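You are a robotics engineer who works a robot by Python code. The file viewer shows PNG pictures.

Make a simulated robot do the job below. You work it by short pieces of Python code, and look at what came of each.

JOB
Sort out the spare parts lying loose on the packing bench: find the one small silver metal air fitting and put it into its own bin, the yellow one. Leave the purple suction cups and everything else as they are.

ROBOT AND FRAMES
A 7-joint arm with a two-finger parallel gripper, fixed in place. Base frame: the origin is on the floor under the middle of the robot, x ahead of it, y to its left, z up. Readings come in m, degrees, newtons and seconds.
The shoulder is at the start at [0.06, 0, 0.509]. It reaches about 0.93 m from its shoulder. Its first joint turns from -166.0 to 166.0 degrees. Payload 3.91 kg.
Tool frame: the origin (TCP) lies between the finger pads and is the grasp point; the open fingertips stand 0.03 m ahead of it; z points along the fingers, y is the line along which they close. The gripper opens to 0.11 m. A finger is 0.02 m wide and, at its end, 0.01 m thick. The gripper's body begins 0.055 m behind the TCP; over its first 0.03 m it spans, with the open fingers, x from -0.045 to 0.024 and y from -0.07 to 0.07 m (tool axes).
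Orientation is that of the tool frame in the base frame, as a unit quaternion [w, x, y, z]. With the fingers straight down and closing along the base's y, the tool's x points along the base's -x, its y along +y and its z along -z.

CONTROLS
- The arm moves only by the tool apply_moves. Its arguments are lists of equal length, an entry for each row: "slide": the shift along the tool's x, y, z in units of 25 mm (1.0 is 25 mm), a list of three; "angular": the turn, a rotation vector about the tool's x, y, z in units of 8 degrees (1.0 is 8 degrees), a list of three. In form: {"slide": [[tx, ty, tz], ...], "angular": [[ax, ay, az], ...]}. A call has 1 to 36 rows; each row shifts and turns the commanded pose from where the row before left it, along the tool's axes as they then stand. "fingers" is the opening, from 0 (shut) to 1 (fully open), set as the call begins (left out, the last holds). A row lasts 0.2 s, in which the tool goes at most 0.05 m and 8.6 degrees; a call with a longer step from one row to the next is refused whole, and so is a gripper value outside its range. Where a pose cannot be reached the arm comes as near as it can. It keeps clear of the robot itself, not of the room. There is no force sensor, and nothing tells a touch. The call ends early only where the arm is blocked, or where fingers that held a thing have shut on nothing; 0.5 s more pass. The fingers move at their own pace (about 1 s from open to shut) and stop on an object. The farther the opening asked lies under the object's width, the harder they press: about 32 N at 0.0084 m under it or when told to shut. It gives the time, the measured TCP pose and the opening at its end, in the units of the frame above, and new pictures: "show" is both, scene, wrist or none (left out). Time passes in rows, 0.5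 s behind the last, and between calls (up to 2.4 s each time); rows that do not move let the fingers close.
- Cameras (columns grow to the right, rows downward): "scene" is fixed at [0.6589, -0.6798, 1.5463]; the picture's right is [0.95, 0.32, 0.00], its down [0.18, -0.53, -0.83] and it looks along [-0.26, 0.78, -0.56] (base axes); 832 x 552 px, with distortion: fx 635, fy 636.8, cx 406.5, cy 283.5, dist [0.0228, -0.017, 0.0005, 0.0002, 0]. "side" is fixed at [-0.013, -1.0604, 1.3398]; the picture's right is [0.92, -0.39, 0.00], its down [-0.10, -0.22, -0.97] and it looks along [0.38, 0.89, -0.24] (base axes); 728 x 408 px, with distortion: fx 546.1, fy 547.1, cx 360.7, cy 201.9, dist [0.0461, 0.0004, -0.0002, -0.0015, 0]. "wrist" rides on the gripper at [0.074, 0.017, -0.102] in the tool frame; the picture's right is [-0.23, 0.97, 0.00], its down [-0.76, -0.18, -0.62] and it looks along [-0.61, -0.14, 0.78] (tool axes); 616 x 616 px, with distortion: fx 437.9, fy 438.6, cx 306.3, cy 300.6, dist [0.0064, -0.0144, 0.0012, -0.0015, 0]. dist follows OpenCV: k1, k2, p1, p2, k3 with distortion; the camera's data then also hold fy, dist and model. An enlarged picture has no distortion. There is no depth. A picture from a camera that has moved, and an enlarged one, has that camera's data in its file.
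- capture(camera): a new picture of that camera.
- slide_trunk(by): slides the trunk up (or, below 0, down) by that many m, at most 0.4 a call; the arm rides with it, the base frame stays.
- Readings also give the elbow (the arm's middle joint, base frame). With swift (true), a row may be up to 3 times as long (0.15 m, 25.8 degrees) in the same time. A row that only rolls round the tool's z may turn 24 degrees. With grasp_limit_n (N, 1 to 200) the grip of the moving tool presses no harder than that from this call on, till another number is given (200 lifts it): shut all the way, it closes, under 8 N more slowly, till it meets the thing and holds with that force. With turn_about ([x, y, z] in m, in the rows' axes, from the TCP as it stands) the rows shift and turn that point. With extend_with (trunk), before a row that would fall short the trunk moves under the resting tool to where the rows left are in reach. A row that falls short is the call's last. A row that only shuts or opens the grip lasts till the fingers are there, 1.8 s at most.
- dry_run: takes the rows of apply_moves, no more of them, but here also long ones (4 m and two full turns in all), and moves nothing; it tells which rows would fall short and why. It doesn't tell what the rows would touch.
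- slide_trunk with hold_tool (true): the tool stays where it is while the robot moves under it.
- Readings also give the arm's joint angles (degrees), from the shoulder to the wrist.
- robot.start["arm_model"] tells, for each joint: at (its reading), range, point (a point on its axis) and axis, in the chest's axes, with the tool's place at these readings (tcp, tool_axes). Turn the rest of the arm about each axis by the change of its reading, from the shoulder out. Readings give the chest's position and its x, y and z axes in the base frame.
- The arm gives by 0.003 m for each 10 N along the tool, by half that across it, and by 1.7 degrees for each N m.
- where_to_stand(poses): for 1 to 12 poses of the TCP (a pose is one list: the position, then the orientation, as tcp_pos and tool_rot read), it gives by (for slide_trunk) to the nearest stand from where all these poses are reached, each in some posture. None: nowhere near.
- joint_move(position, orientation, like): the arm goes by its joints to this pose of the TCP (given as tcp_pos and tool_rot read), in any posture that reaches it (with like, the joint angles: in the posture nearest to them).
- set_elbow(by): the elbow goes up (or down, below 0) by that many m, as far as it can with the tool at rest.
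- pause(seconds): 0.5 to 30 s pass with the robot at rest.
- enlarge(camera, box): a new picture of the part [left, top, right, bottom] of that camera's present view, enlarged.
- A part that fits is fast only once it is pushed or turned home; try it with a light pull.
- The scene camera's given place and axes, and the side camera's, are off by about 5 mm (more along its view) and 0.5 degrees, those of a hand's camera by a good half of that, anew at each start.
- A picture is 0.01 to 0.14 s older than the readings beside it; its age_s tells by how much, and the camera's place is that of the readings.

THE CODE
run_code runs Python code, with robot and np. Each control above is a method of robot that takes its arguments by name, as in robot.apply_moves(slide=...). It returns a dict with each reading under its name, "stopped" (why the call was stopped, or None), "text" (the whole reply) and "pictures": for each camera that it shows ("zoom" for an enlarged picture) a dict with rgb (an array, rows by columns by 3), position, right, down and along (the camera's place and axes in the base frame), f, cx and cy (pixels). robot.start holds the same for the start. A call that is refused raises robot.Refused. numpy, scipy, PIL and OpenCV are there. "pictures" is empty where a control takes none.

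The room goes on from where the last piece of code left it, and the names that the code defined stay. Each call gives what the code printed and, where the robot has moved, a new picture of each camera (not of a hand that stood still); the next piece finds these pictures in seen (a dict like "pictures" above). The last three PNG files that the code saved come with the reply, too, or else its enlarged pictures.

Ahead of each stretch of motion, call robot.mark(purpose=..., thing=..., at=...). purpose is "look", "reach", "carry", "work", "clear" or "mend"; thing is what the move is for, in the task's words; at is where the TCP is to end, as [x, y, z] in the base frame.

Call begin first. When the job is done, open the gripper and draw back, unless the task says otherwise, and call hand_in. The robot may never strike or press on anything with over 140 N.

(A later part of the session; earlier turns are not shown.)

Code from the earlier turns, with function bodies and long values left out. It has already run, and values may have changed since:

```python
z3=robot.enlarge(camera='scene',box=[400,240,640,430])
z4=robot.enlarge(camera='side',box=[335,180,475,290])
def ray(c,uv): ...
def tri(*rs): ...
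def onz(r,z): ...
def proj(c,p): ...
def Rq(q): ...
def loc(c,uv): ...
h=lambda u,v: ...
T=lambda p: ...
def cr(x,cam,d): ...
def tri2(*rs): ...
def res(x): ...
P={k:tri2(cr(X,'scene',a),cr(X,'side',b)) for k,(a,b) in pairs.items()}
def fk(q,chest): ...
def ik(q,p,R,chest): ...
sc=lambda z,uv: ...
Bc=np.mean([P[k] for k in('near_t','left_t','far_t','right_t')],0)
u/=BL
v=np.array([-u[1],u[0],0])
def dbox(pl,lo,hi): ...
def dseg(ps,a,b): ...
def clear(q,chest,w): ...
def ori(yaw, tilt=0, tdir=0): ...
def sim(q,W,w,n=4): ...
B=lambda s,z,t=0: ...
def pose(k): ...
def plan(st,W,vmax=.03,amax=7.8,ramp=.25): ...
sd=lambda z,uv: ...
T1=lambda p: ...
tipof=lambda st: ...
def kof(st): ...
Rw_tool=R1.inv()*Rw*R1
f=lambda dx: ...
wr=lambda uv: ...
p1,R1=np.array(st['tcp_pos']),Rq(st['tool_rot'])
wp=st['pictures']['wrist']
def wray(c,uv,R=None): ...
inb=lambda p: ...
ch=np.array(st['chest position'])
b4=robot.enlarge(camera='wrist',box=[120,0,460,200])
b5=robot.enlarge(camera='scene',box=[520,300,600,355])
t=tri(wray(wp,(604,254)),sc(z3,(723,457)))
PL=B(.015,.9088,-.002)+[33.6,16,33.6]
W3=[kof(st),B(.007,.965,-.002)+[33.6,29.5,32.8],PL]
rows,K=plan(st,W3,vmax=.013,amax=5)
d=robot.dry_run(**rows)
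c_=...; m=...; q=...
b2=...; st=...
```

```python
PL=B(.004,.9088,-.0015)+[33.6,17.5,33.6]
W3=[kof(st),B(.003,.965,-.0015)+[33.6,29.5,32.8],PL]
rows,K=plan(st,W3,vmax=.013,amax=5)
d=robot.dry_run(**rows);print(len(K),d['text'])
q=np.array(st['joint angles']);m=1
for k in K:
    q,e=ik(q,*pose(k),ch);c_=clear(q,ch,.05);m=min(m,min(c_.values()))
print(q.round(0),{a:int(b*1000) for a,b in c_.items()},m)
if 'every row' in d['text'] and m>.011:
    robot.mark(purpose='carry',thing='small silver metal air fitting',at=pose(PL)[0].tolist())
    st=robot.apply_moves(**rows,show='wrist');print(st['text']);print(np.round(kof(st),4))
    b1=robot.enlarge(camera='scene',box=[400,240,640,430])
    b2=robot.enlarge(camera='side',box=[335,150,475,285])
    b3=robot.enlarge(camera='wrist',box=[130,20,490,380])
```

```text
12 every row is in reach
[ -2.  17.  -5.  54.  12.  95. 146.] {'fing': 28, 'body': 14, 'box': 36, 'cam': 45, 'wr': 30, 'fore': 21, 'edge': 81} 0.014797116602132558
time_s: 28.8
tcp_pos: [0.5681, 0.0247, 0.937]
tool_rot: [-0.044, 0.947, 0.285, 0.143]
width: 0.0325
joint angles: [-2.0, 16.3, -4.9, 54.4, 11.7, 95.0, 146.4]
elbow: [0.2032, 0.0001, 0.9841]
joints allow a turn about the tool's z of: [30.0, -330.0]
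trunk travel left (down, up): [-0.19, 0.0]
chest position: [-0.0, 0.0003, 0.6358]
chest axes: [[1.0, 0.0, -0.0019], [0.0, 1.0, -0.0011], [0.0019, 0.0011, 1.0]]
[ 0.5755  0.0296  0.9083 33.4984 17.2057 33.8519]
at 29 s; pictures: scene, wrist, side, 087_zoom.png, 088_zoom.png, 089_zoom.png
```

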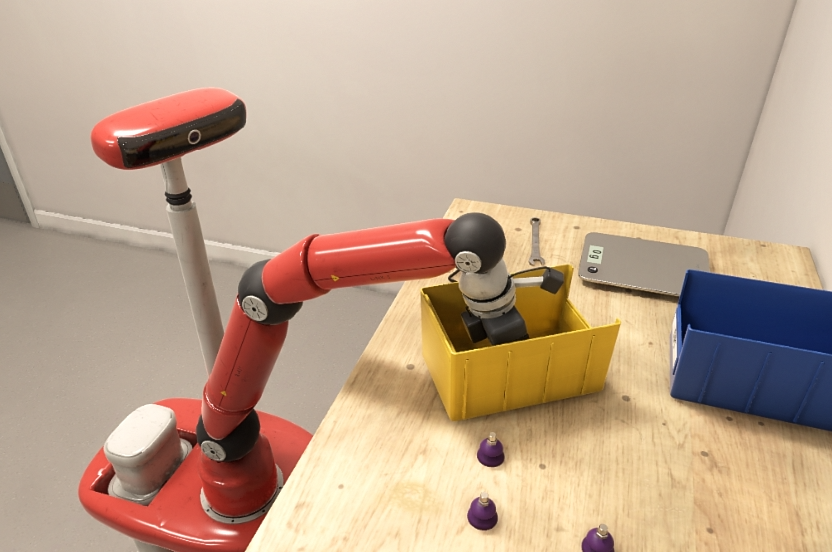

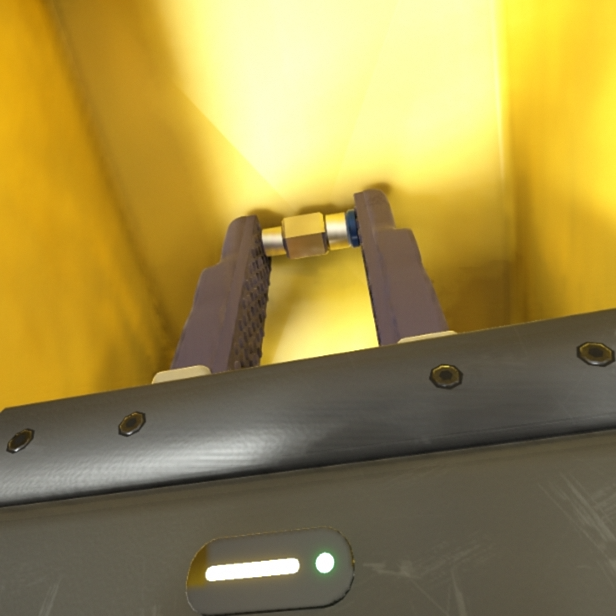

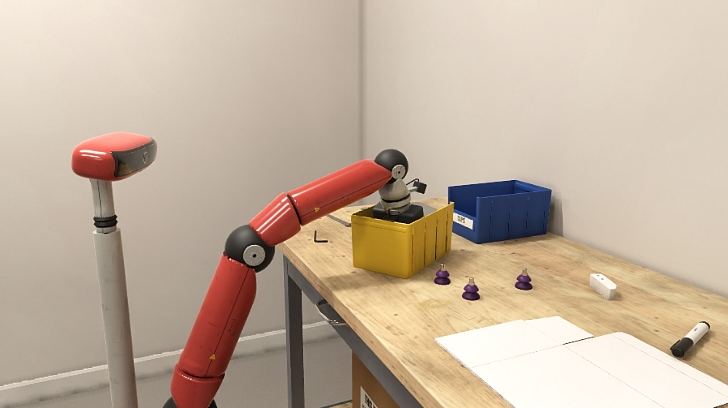

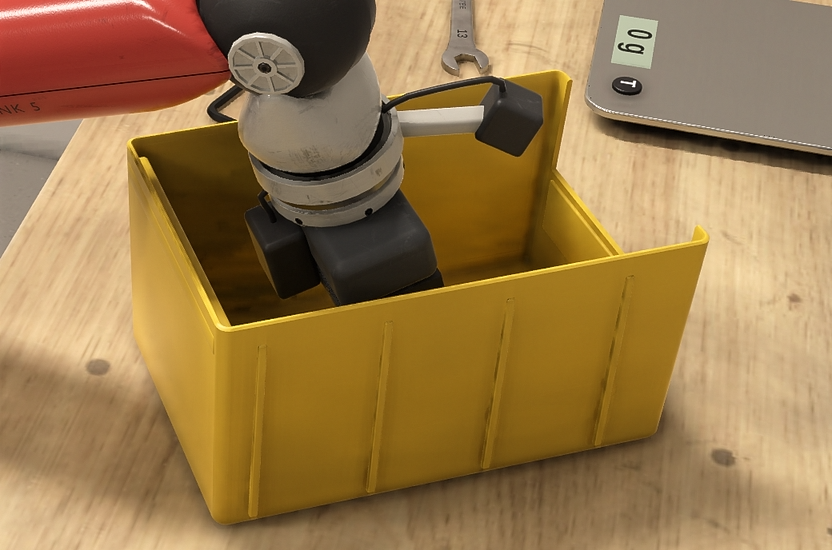

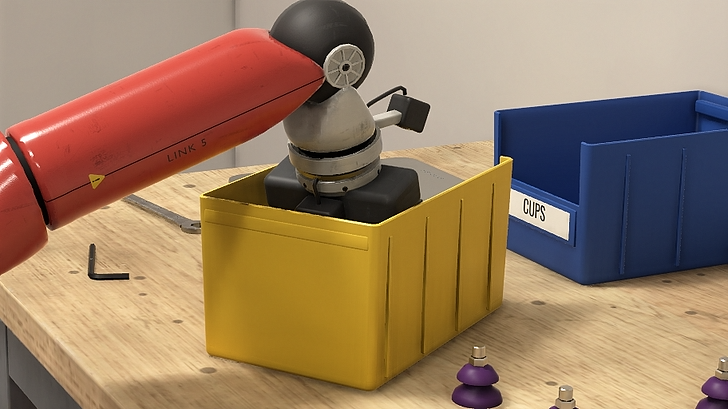

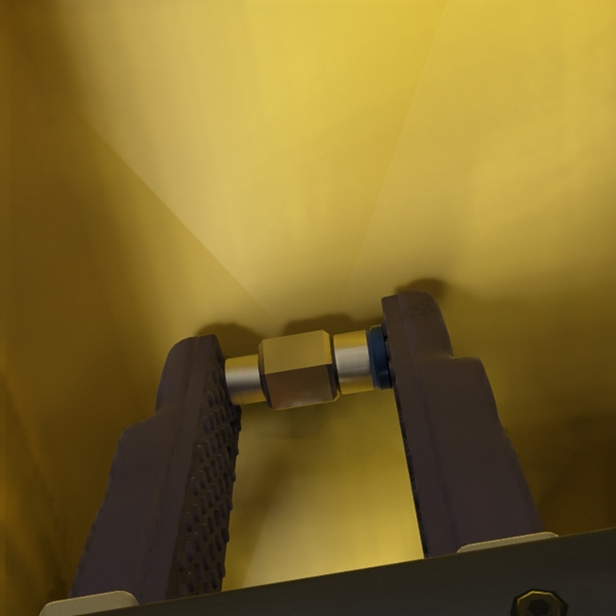

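```python
OUT=B(-.035,1.075,0)+[33.6,47,22]
robot.mark(purpose='clear',thing='small silver metal air fitting',at=pose(OUT)[0].tolist())
st=robot.apply_moves(slide=[[0,0,0]],angular=[[0,0,0]],fingers=.47);print(st['text'])
b3=robot.enlarge(camera='wrist',box=[130,20,490,380])
END=[.47,-.03,1.11,33.6,50,15]
W4=[kof(st),B(.003,.965,-.0015)+[33.6,29.5,32.8],B(0,1.025)+[33.6,41,28],OUT,END]
rows,K=plan(st,W4,vmax=.022,amax=6)
d=robot.dry_run(**rows);print(len(K),d['text'])
q=np.array(st['joint angles'])
for k in K:
    q,e=ik(q,*pose(k),ch);print(k.round(3),q.round(0),round(e,4),{a:int(b*1000) for a,b in clear(q,ch,.052).items()},int(clear(q,ch,.11)['fing']*1000))
```

```text
time_s: 29.3
tcp_pos: [0.5685, 0.0243, 0.9373]
tool_rot: [-0.045, 0.947, 0.286, 0.143]
width: 0.0515
joint angles: [-1.9, 16.5, -5.0, 54.1, 11.7, 95.2, 146.4]
elbow: [0.2045, 0.0011, 0.9839]
joints allow a turn about the tool's z of: [30.0, -330.0]
trunk travel left (down, up): [-0.19, 0.0]
chest position: [0.0001, 0.0003, 0.6358]
chest axes: [[1.0, 0.0, -0.002], [0.0, 1.0, -0.0011], [0.002, 0.0011, 1.0]]
17 every row is in reach
[ 0.576  0.029  0.911 33.609 17.81  34.268] [ -2.  17.  -5.  54.  12.  95. 146.] 0.0 {'fing': 28, 'body': 15, 'box': 35, 'cam': 47, 'wr': 30, 'fore': 23, 'edge': 82} 0
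[ 0.576  0.029  0.919 33.607 19.526 34.206] [ -1.  16.  -5.  54.  13.  94. 146.] 0.0001 {'fing': 28, 'body': 15, 'box': 32, 'cam': 53, 'wr': 32, 'fore': 29, 'edge': 86} 0
[ 0.576  0.029  0.931 33.604 22.341 33.963] [ -0.  15.  -5.  54.  15.  93. 146.] 0.0 {'fing': 28, 'body': 15, 'box': 29, 'cam': 64, 'wr': 32, 'fore': 40, 'edge': 93} 0
[ 0.576  0.028  0.949 33.601 26.18  33.408] [  1.  14.  -5.  53.  17.  92. 145.] 0.0 {'fing': 27, 'body': 15, 'box': 28, 'cam': 80, 'wr': 33, 'fore': 54, 'edge': 102} 0
[ 0.576  0.028  0.971 33.6   30.678 32.539] [  2.  13.  -5.  53.  20.  90. 145.] 0.0 {'fing': 27, 'body': 17, 'box': 29, 'cam': 92, 'wr': 39, 'fore': 70, 'edge': 112} 0
[ 0.575  0.028  0.993 33.6   35.157 31.037] [  3.  11.  -5.  52.  22.  88. 144.] 0.0 {'fing': 28, 'body': 26, 'box': 32, 'cam': 101, 'wr': 48, 'fore': 85, 'edge': 122} 0
[ 0.574  0.028  1.014 33.6   39.283 29.053] [  3.  10.  -5.  52.  23.  85. 144.] 0.0 {'fing': 28, 'body': 39, 'box': 38, 'cam': 112, 'wr': 59, 'fore': 100, 'edge': 133} 0
[ 0.57   0.027  1.035 33.6   42.426 26.947] [  3.   9.  -5.  51.  23.  84. 144.] 0.0 {'fing': 29, 'body': 53, 'box': 47, 'cam': 126, 'wr': 73, 'fore': 114, 'edge': 142} 0
[ 0.561  0.021  1.053 33.6   44.669 24.926] [  4.   7.  -5.  50.  24.  83. 143.] 0.0 {'fing': 33, 'body': 66, 'box': 56, 'cam': 138, 'wr': 86, 'fore': 130, 'edge': 153} 12
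[ 0.55   0.012  1.069 33.6   46.358 22.964] [  4.   5.  -6.  50.  24.  83. 143.] 0.0 {'fing': 42, 'body': 78, 'box': 67, 'cam': 149, 'wr': 98, 'fore': 147, 'edge': 165} 25
[ 0.536  0.004  1.081 33.6   47.607 20.963] [  5.   4.  -6.  51.  24.  83. 142.] 0.0 {'fing': 50, 'body': 87, 'box': 80, 'cam': 161, 'wr': 111, 'fore': 164, 'edge': 178} 36
[ 0.521 -0.005  1.092 33.6   48.622 19.154] [  6.   1.  -7.  52.  23.  83. 141.] 0.0 {'fing': 58, 'body': 97, 'box': 94, 'cam': 173, 'wr': 124, 'fore': 181, 'edge': 191} 45
[ 0.504 -0.013  1.101 33.6   49.39  17.544] [  6.  -1.  -7.  53.  23.  84. 140.] 0.0 {'fing': 64, 'body': 108, 'box': 108, 'cam': 184, 'wr': 137, 'fore': 198, 'edge': 204} 52
[ 0.489 -0.021  1.106 33.6   49.802 16.355] [  7.  -3.  -8.  54.  23.  84. 139.] 0.0 {'fing': 64, 'body': 118, 'box': 121, 'cam': 193, 'wr': 148, 'fore': 212, 'edge': 215} 56
[ 0.479 -0.026  1.109 33.6   49.96  15.578] [  7.  -4.  -8.  55.  23.  84. 138.] 0.0 {'fing': 65, 'body': 125, 'box': 130, 'cam': 199, 'wr': 155, 'fore': 221, 'edge': 223} 58
[ 0.472 -0.029  1.11  33.6   49.998 15.141] [  7.  -5.  -8.  55.  23.  84. 138.] 0.0 {'fing': 65, 'body': 130, 'box': 135, 'cam': 203, 'wr': 159, 'fore': 227, 'edge': 227} 58
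[ 0.47 -0.03  1.11 33.6  50.   15.  ] [  7.  -5.  -9.  56.  23.  84. 137.] 0.0 {'fing': 66, 'body': 131, 'box': 137, 'cam': 204, 'wr': 161, 'fore': 229, 'edge': 229} 59
at 29 s; pictures: scene, wrist, side, 092_zoom.png
```

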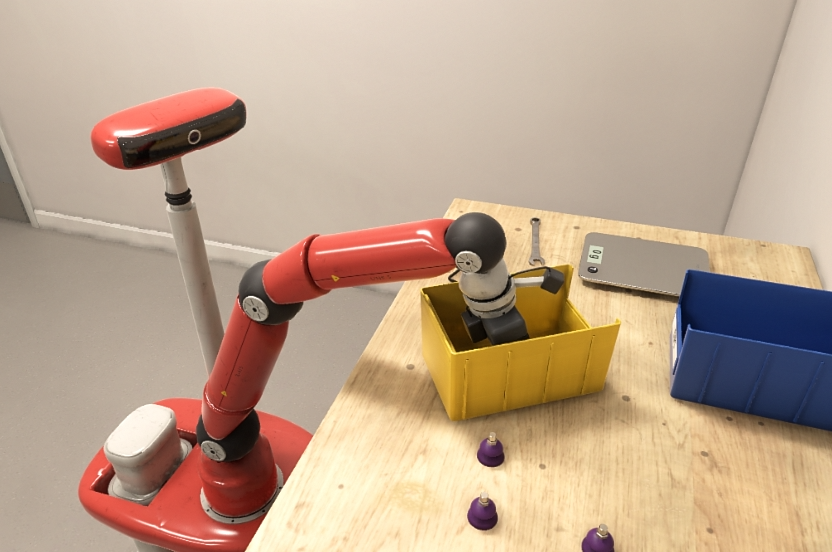

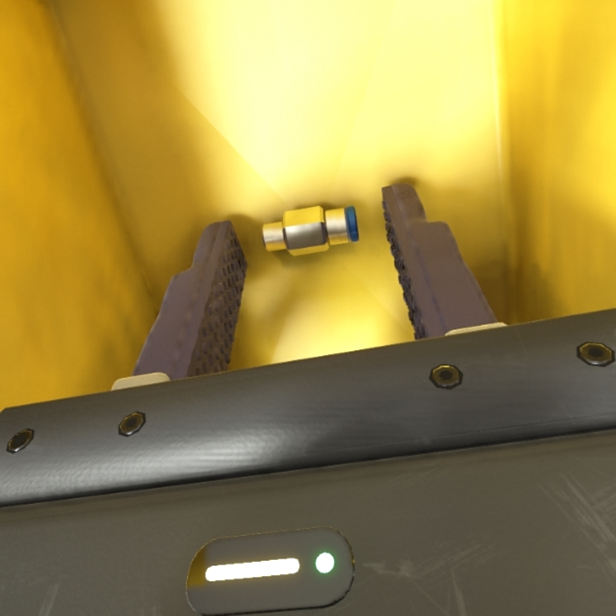

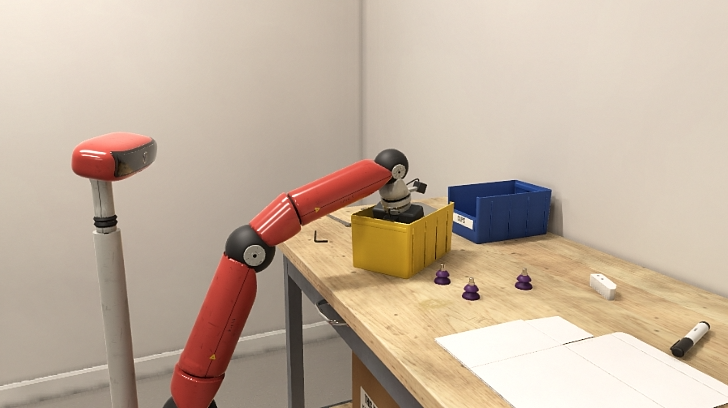

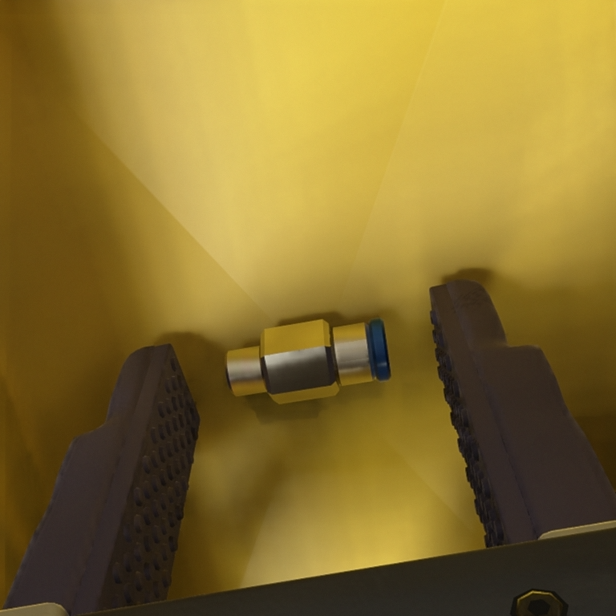

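```python
robot.mark(purpose='clear',thing='small silver metal air fitting',at=pose(END)[0].tolist())
rows,K=plan(st,W4[:-1],vmax=.022,amax=6)
st=robot.apply_moves(**rows);print(st['stopped'],np.round(kof(st),3))
if not st['stopped']:
    rows,K=plan(st,[kof(st),END],vmax=.022,amax=6)
    st=robot.apply_moves(**rows,fingers=1);print(st['text'])
b1=robot.enlarge(camera='scene',box=[400,240,640,430])
b3=robot.enlarge(camera='wrist',box=[60,0,500,400])
b2=robot.enlarge(camera='side',box=[420,230,728,408])
```

```text
None [ 0.544  0.009  1.075 33.746 47.149 22.469]
time_s: 33.7
tcp_pos: [0.4458, -0.0357, 1.1288]
tool_rot: [0.015, 0.868, 0.26, 0.423]
width: 0.1099
joint angles: [7.1, -5.3, -8.9, 55.6, 22.5, 84.6, 137.6]
elbow: [0.0627, -0.0064, 1.0117]
joints allow a turn about the tool's z of: [30.0, -310.0]
trunk travel left (down, up): [-0.19, 0.0]
chest position: [0.0004, 0.0001, 0.6349]
chest axes: [[1.0, 0.0, -0.0006], [0.0, 1.0, -0.0008], [0.0006, 0.0008, 1.0]]
at 34 s; pictures: scene, wrist, side, 097_zoom.png, 098_zoom.png, 099_zoom.png
```

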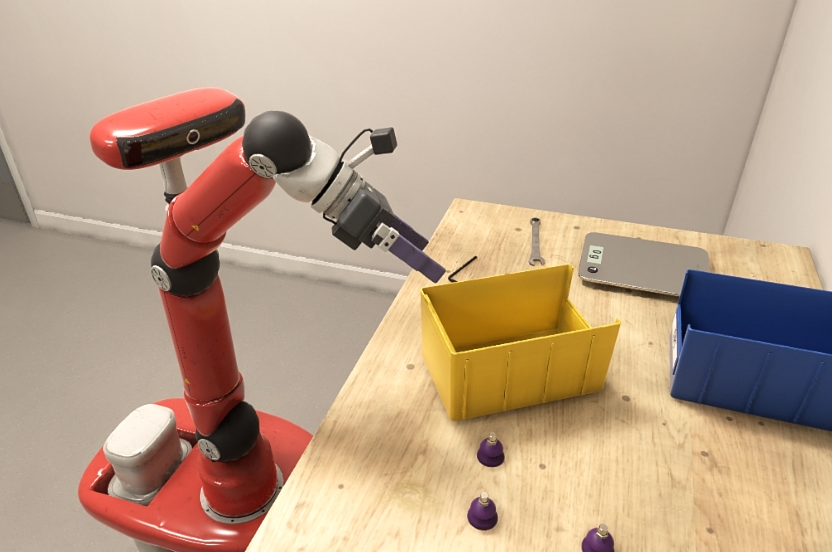

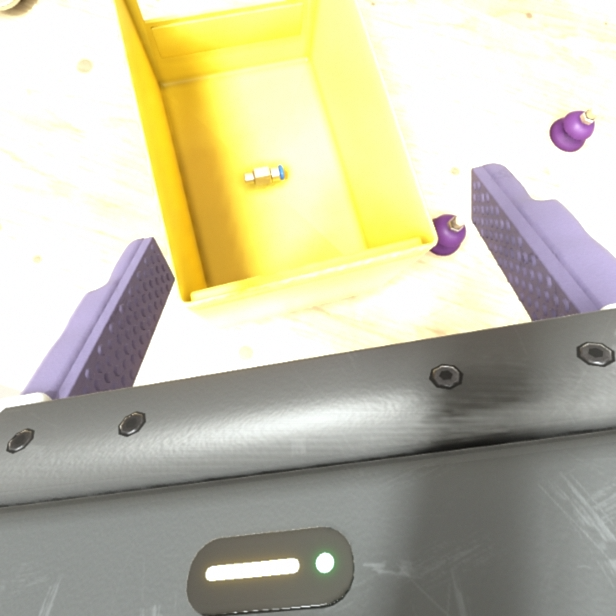

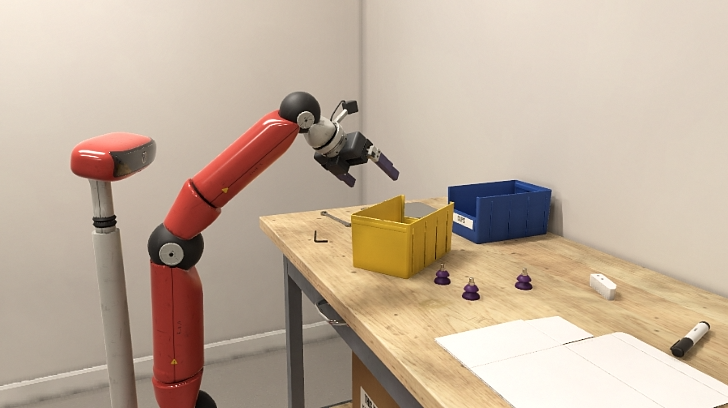

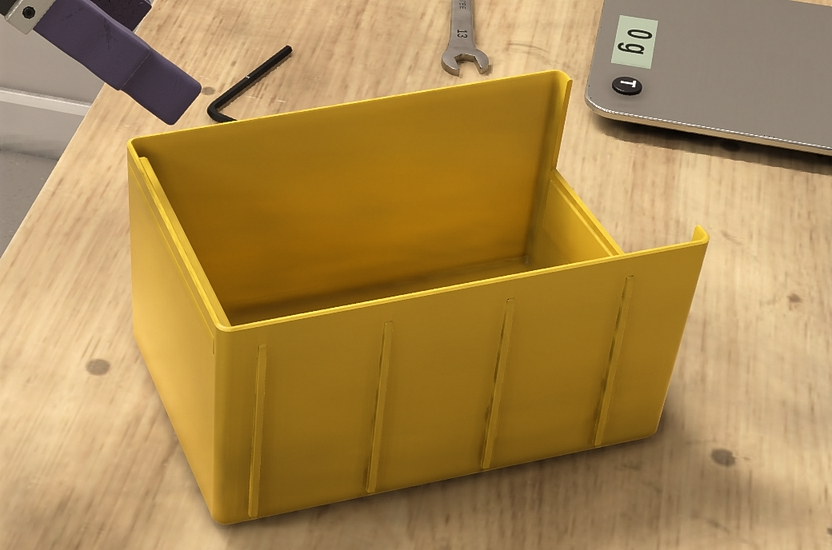

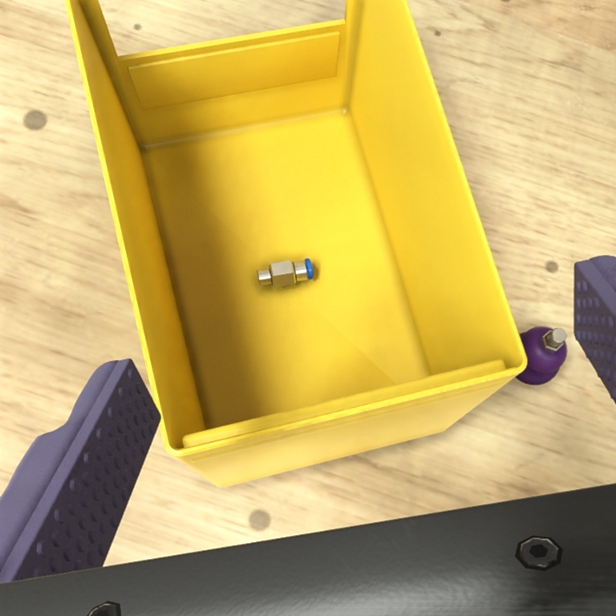

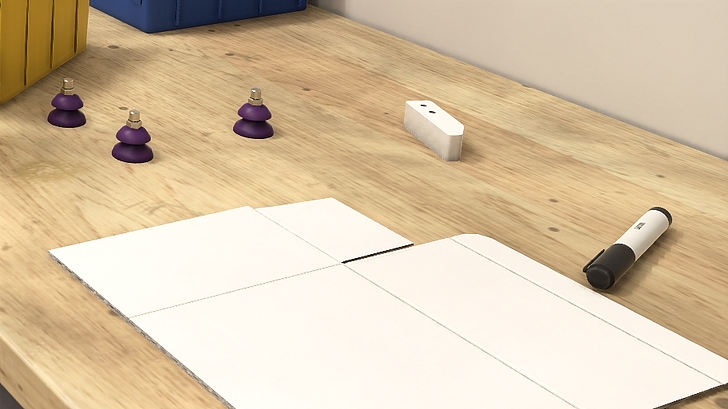

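Request:
hand_in()

```text
Handed in.
```

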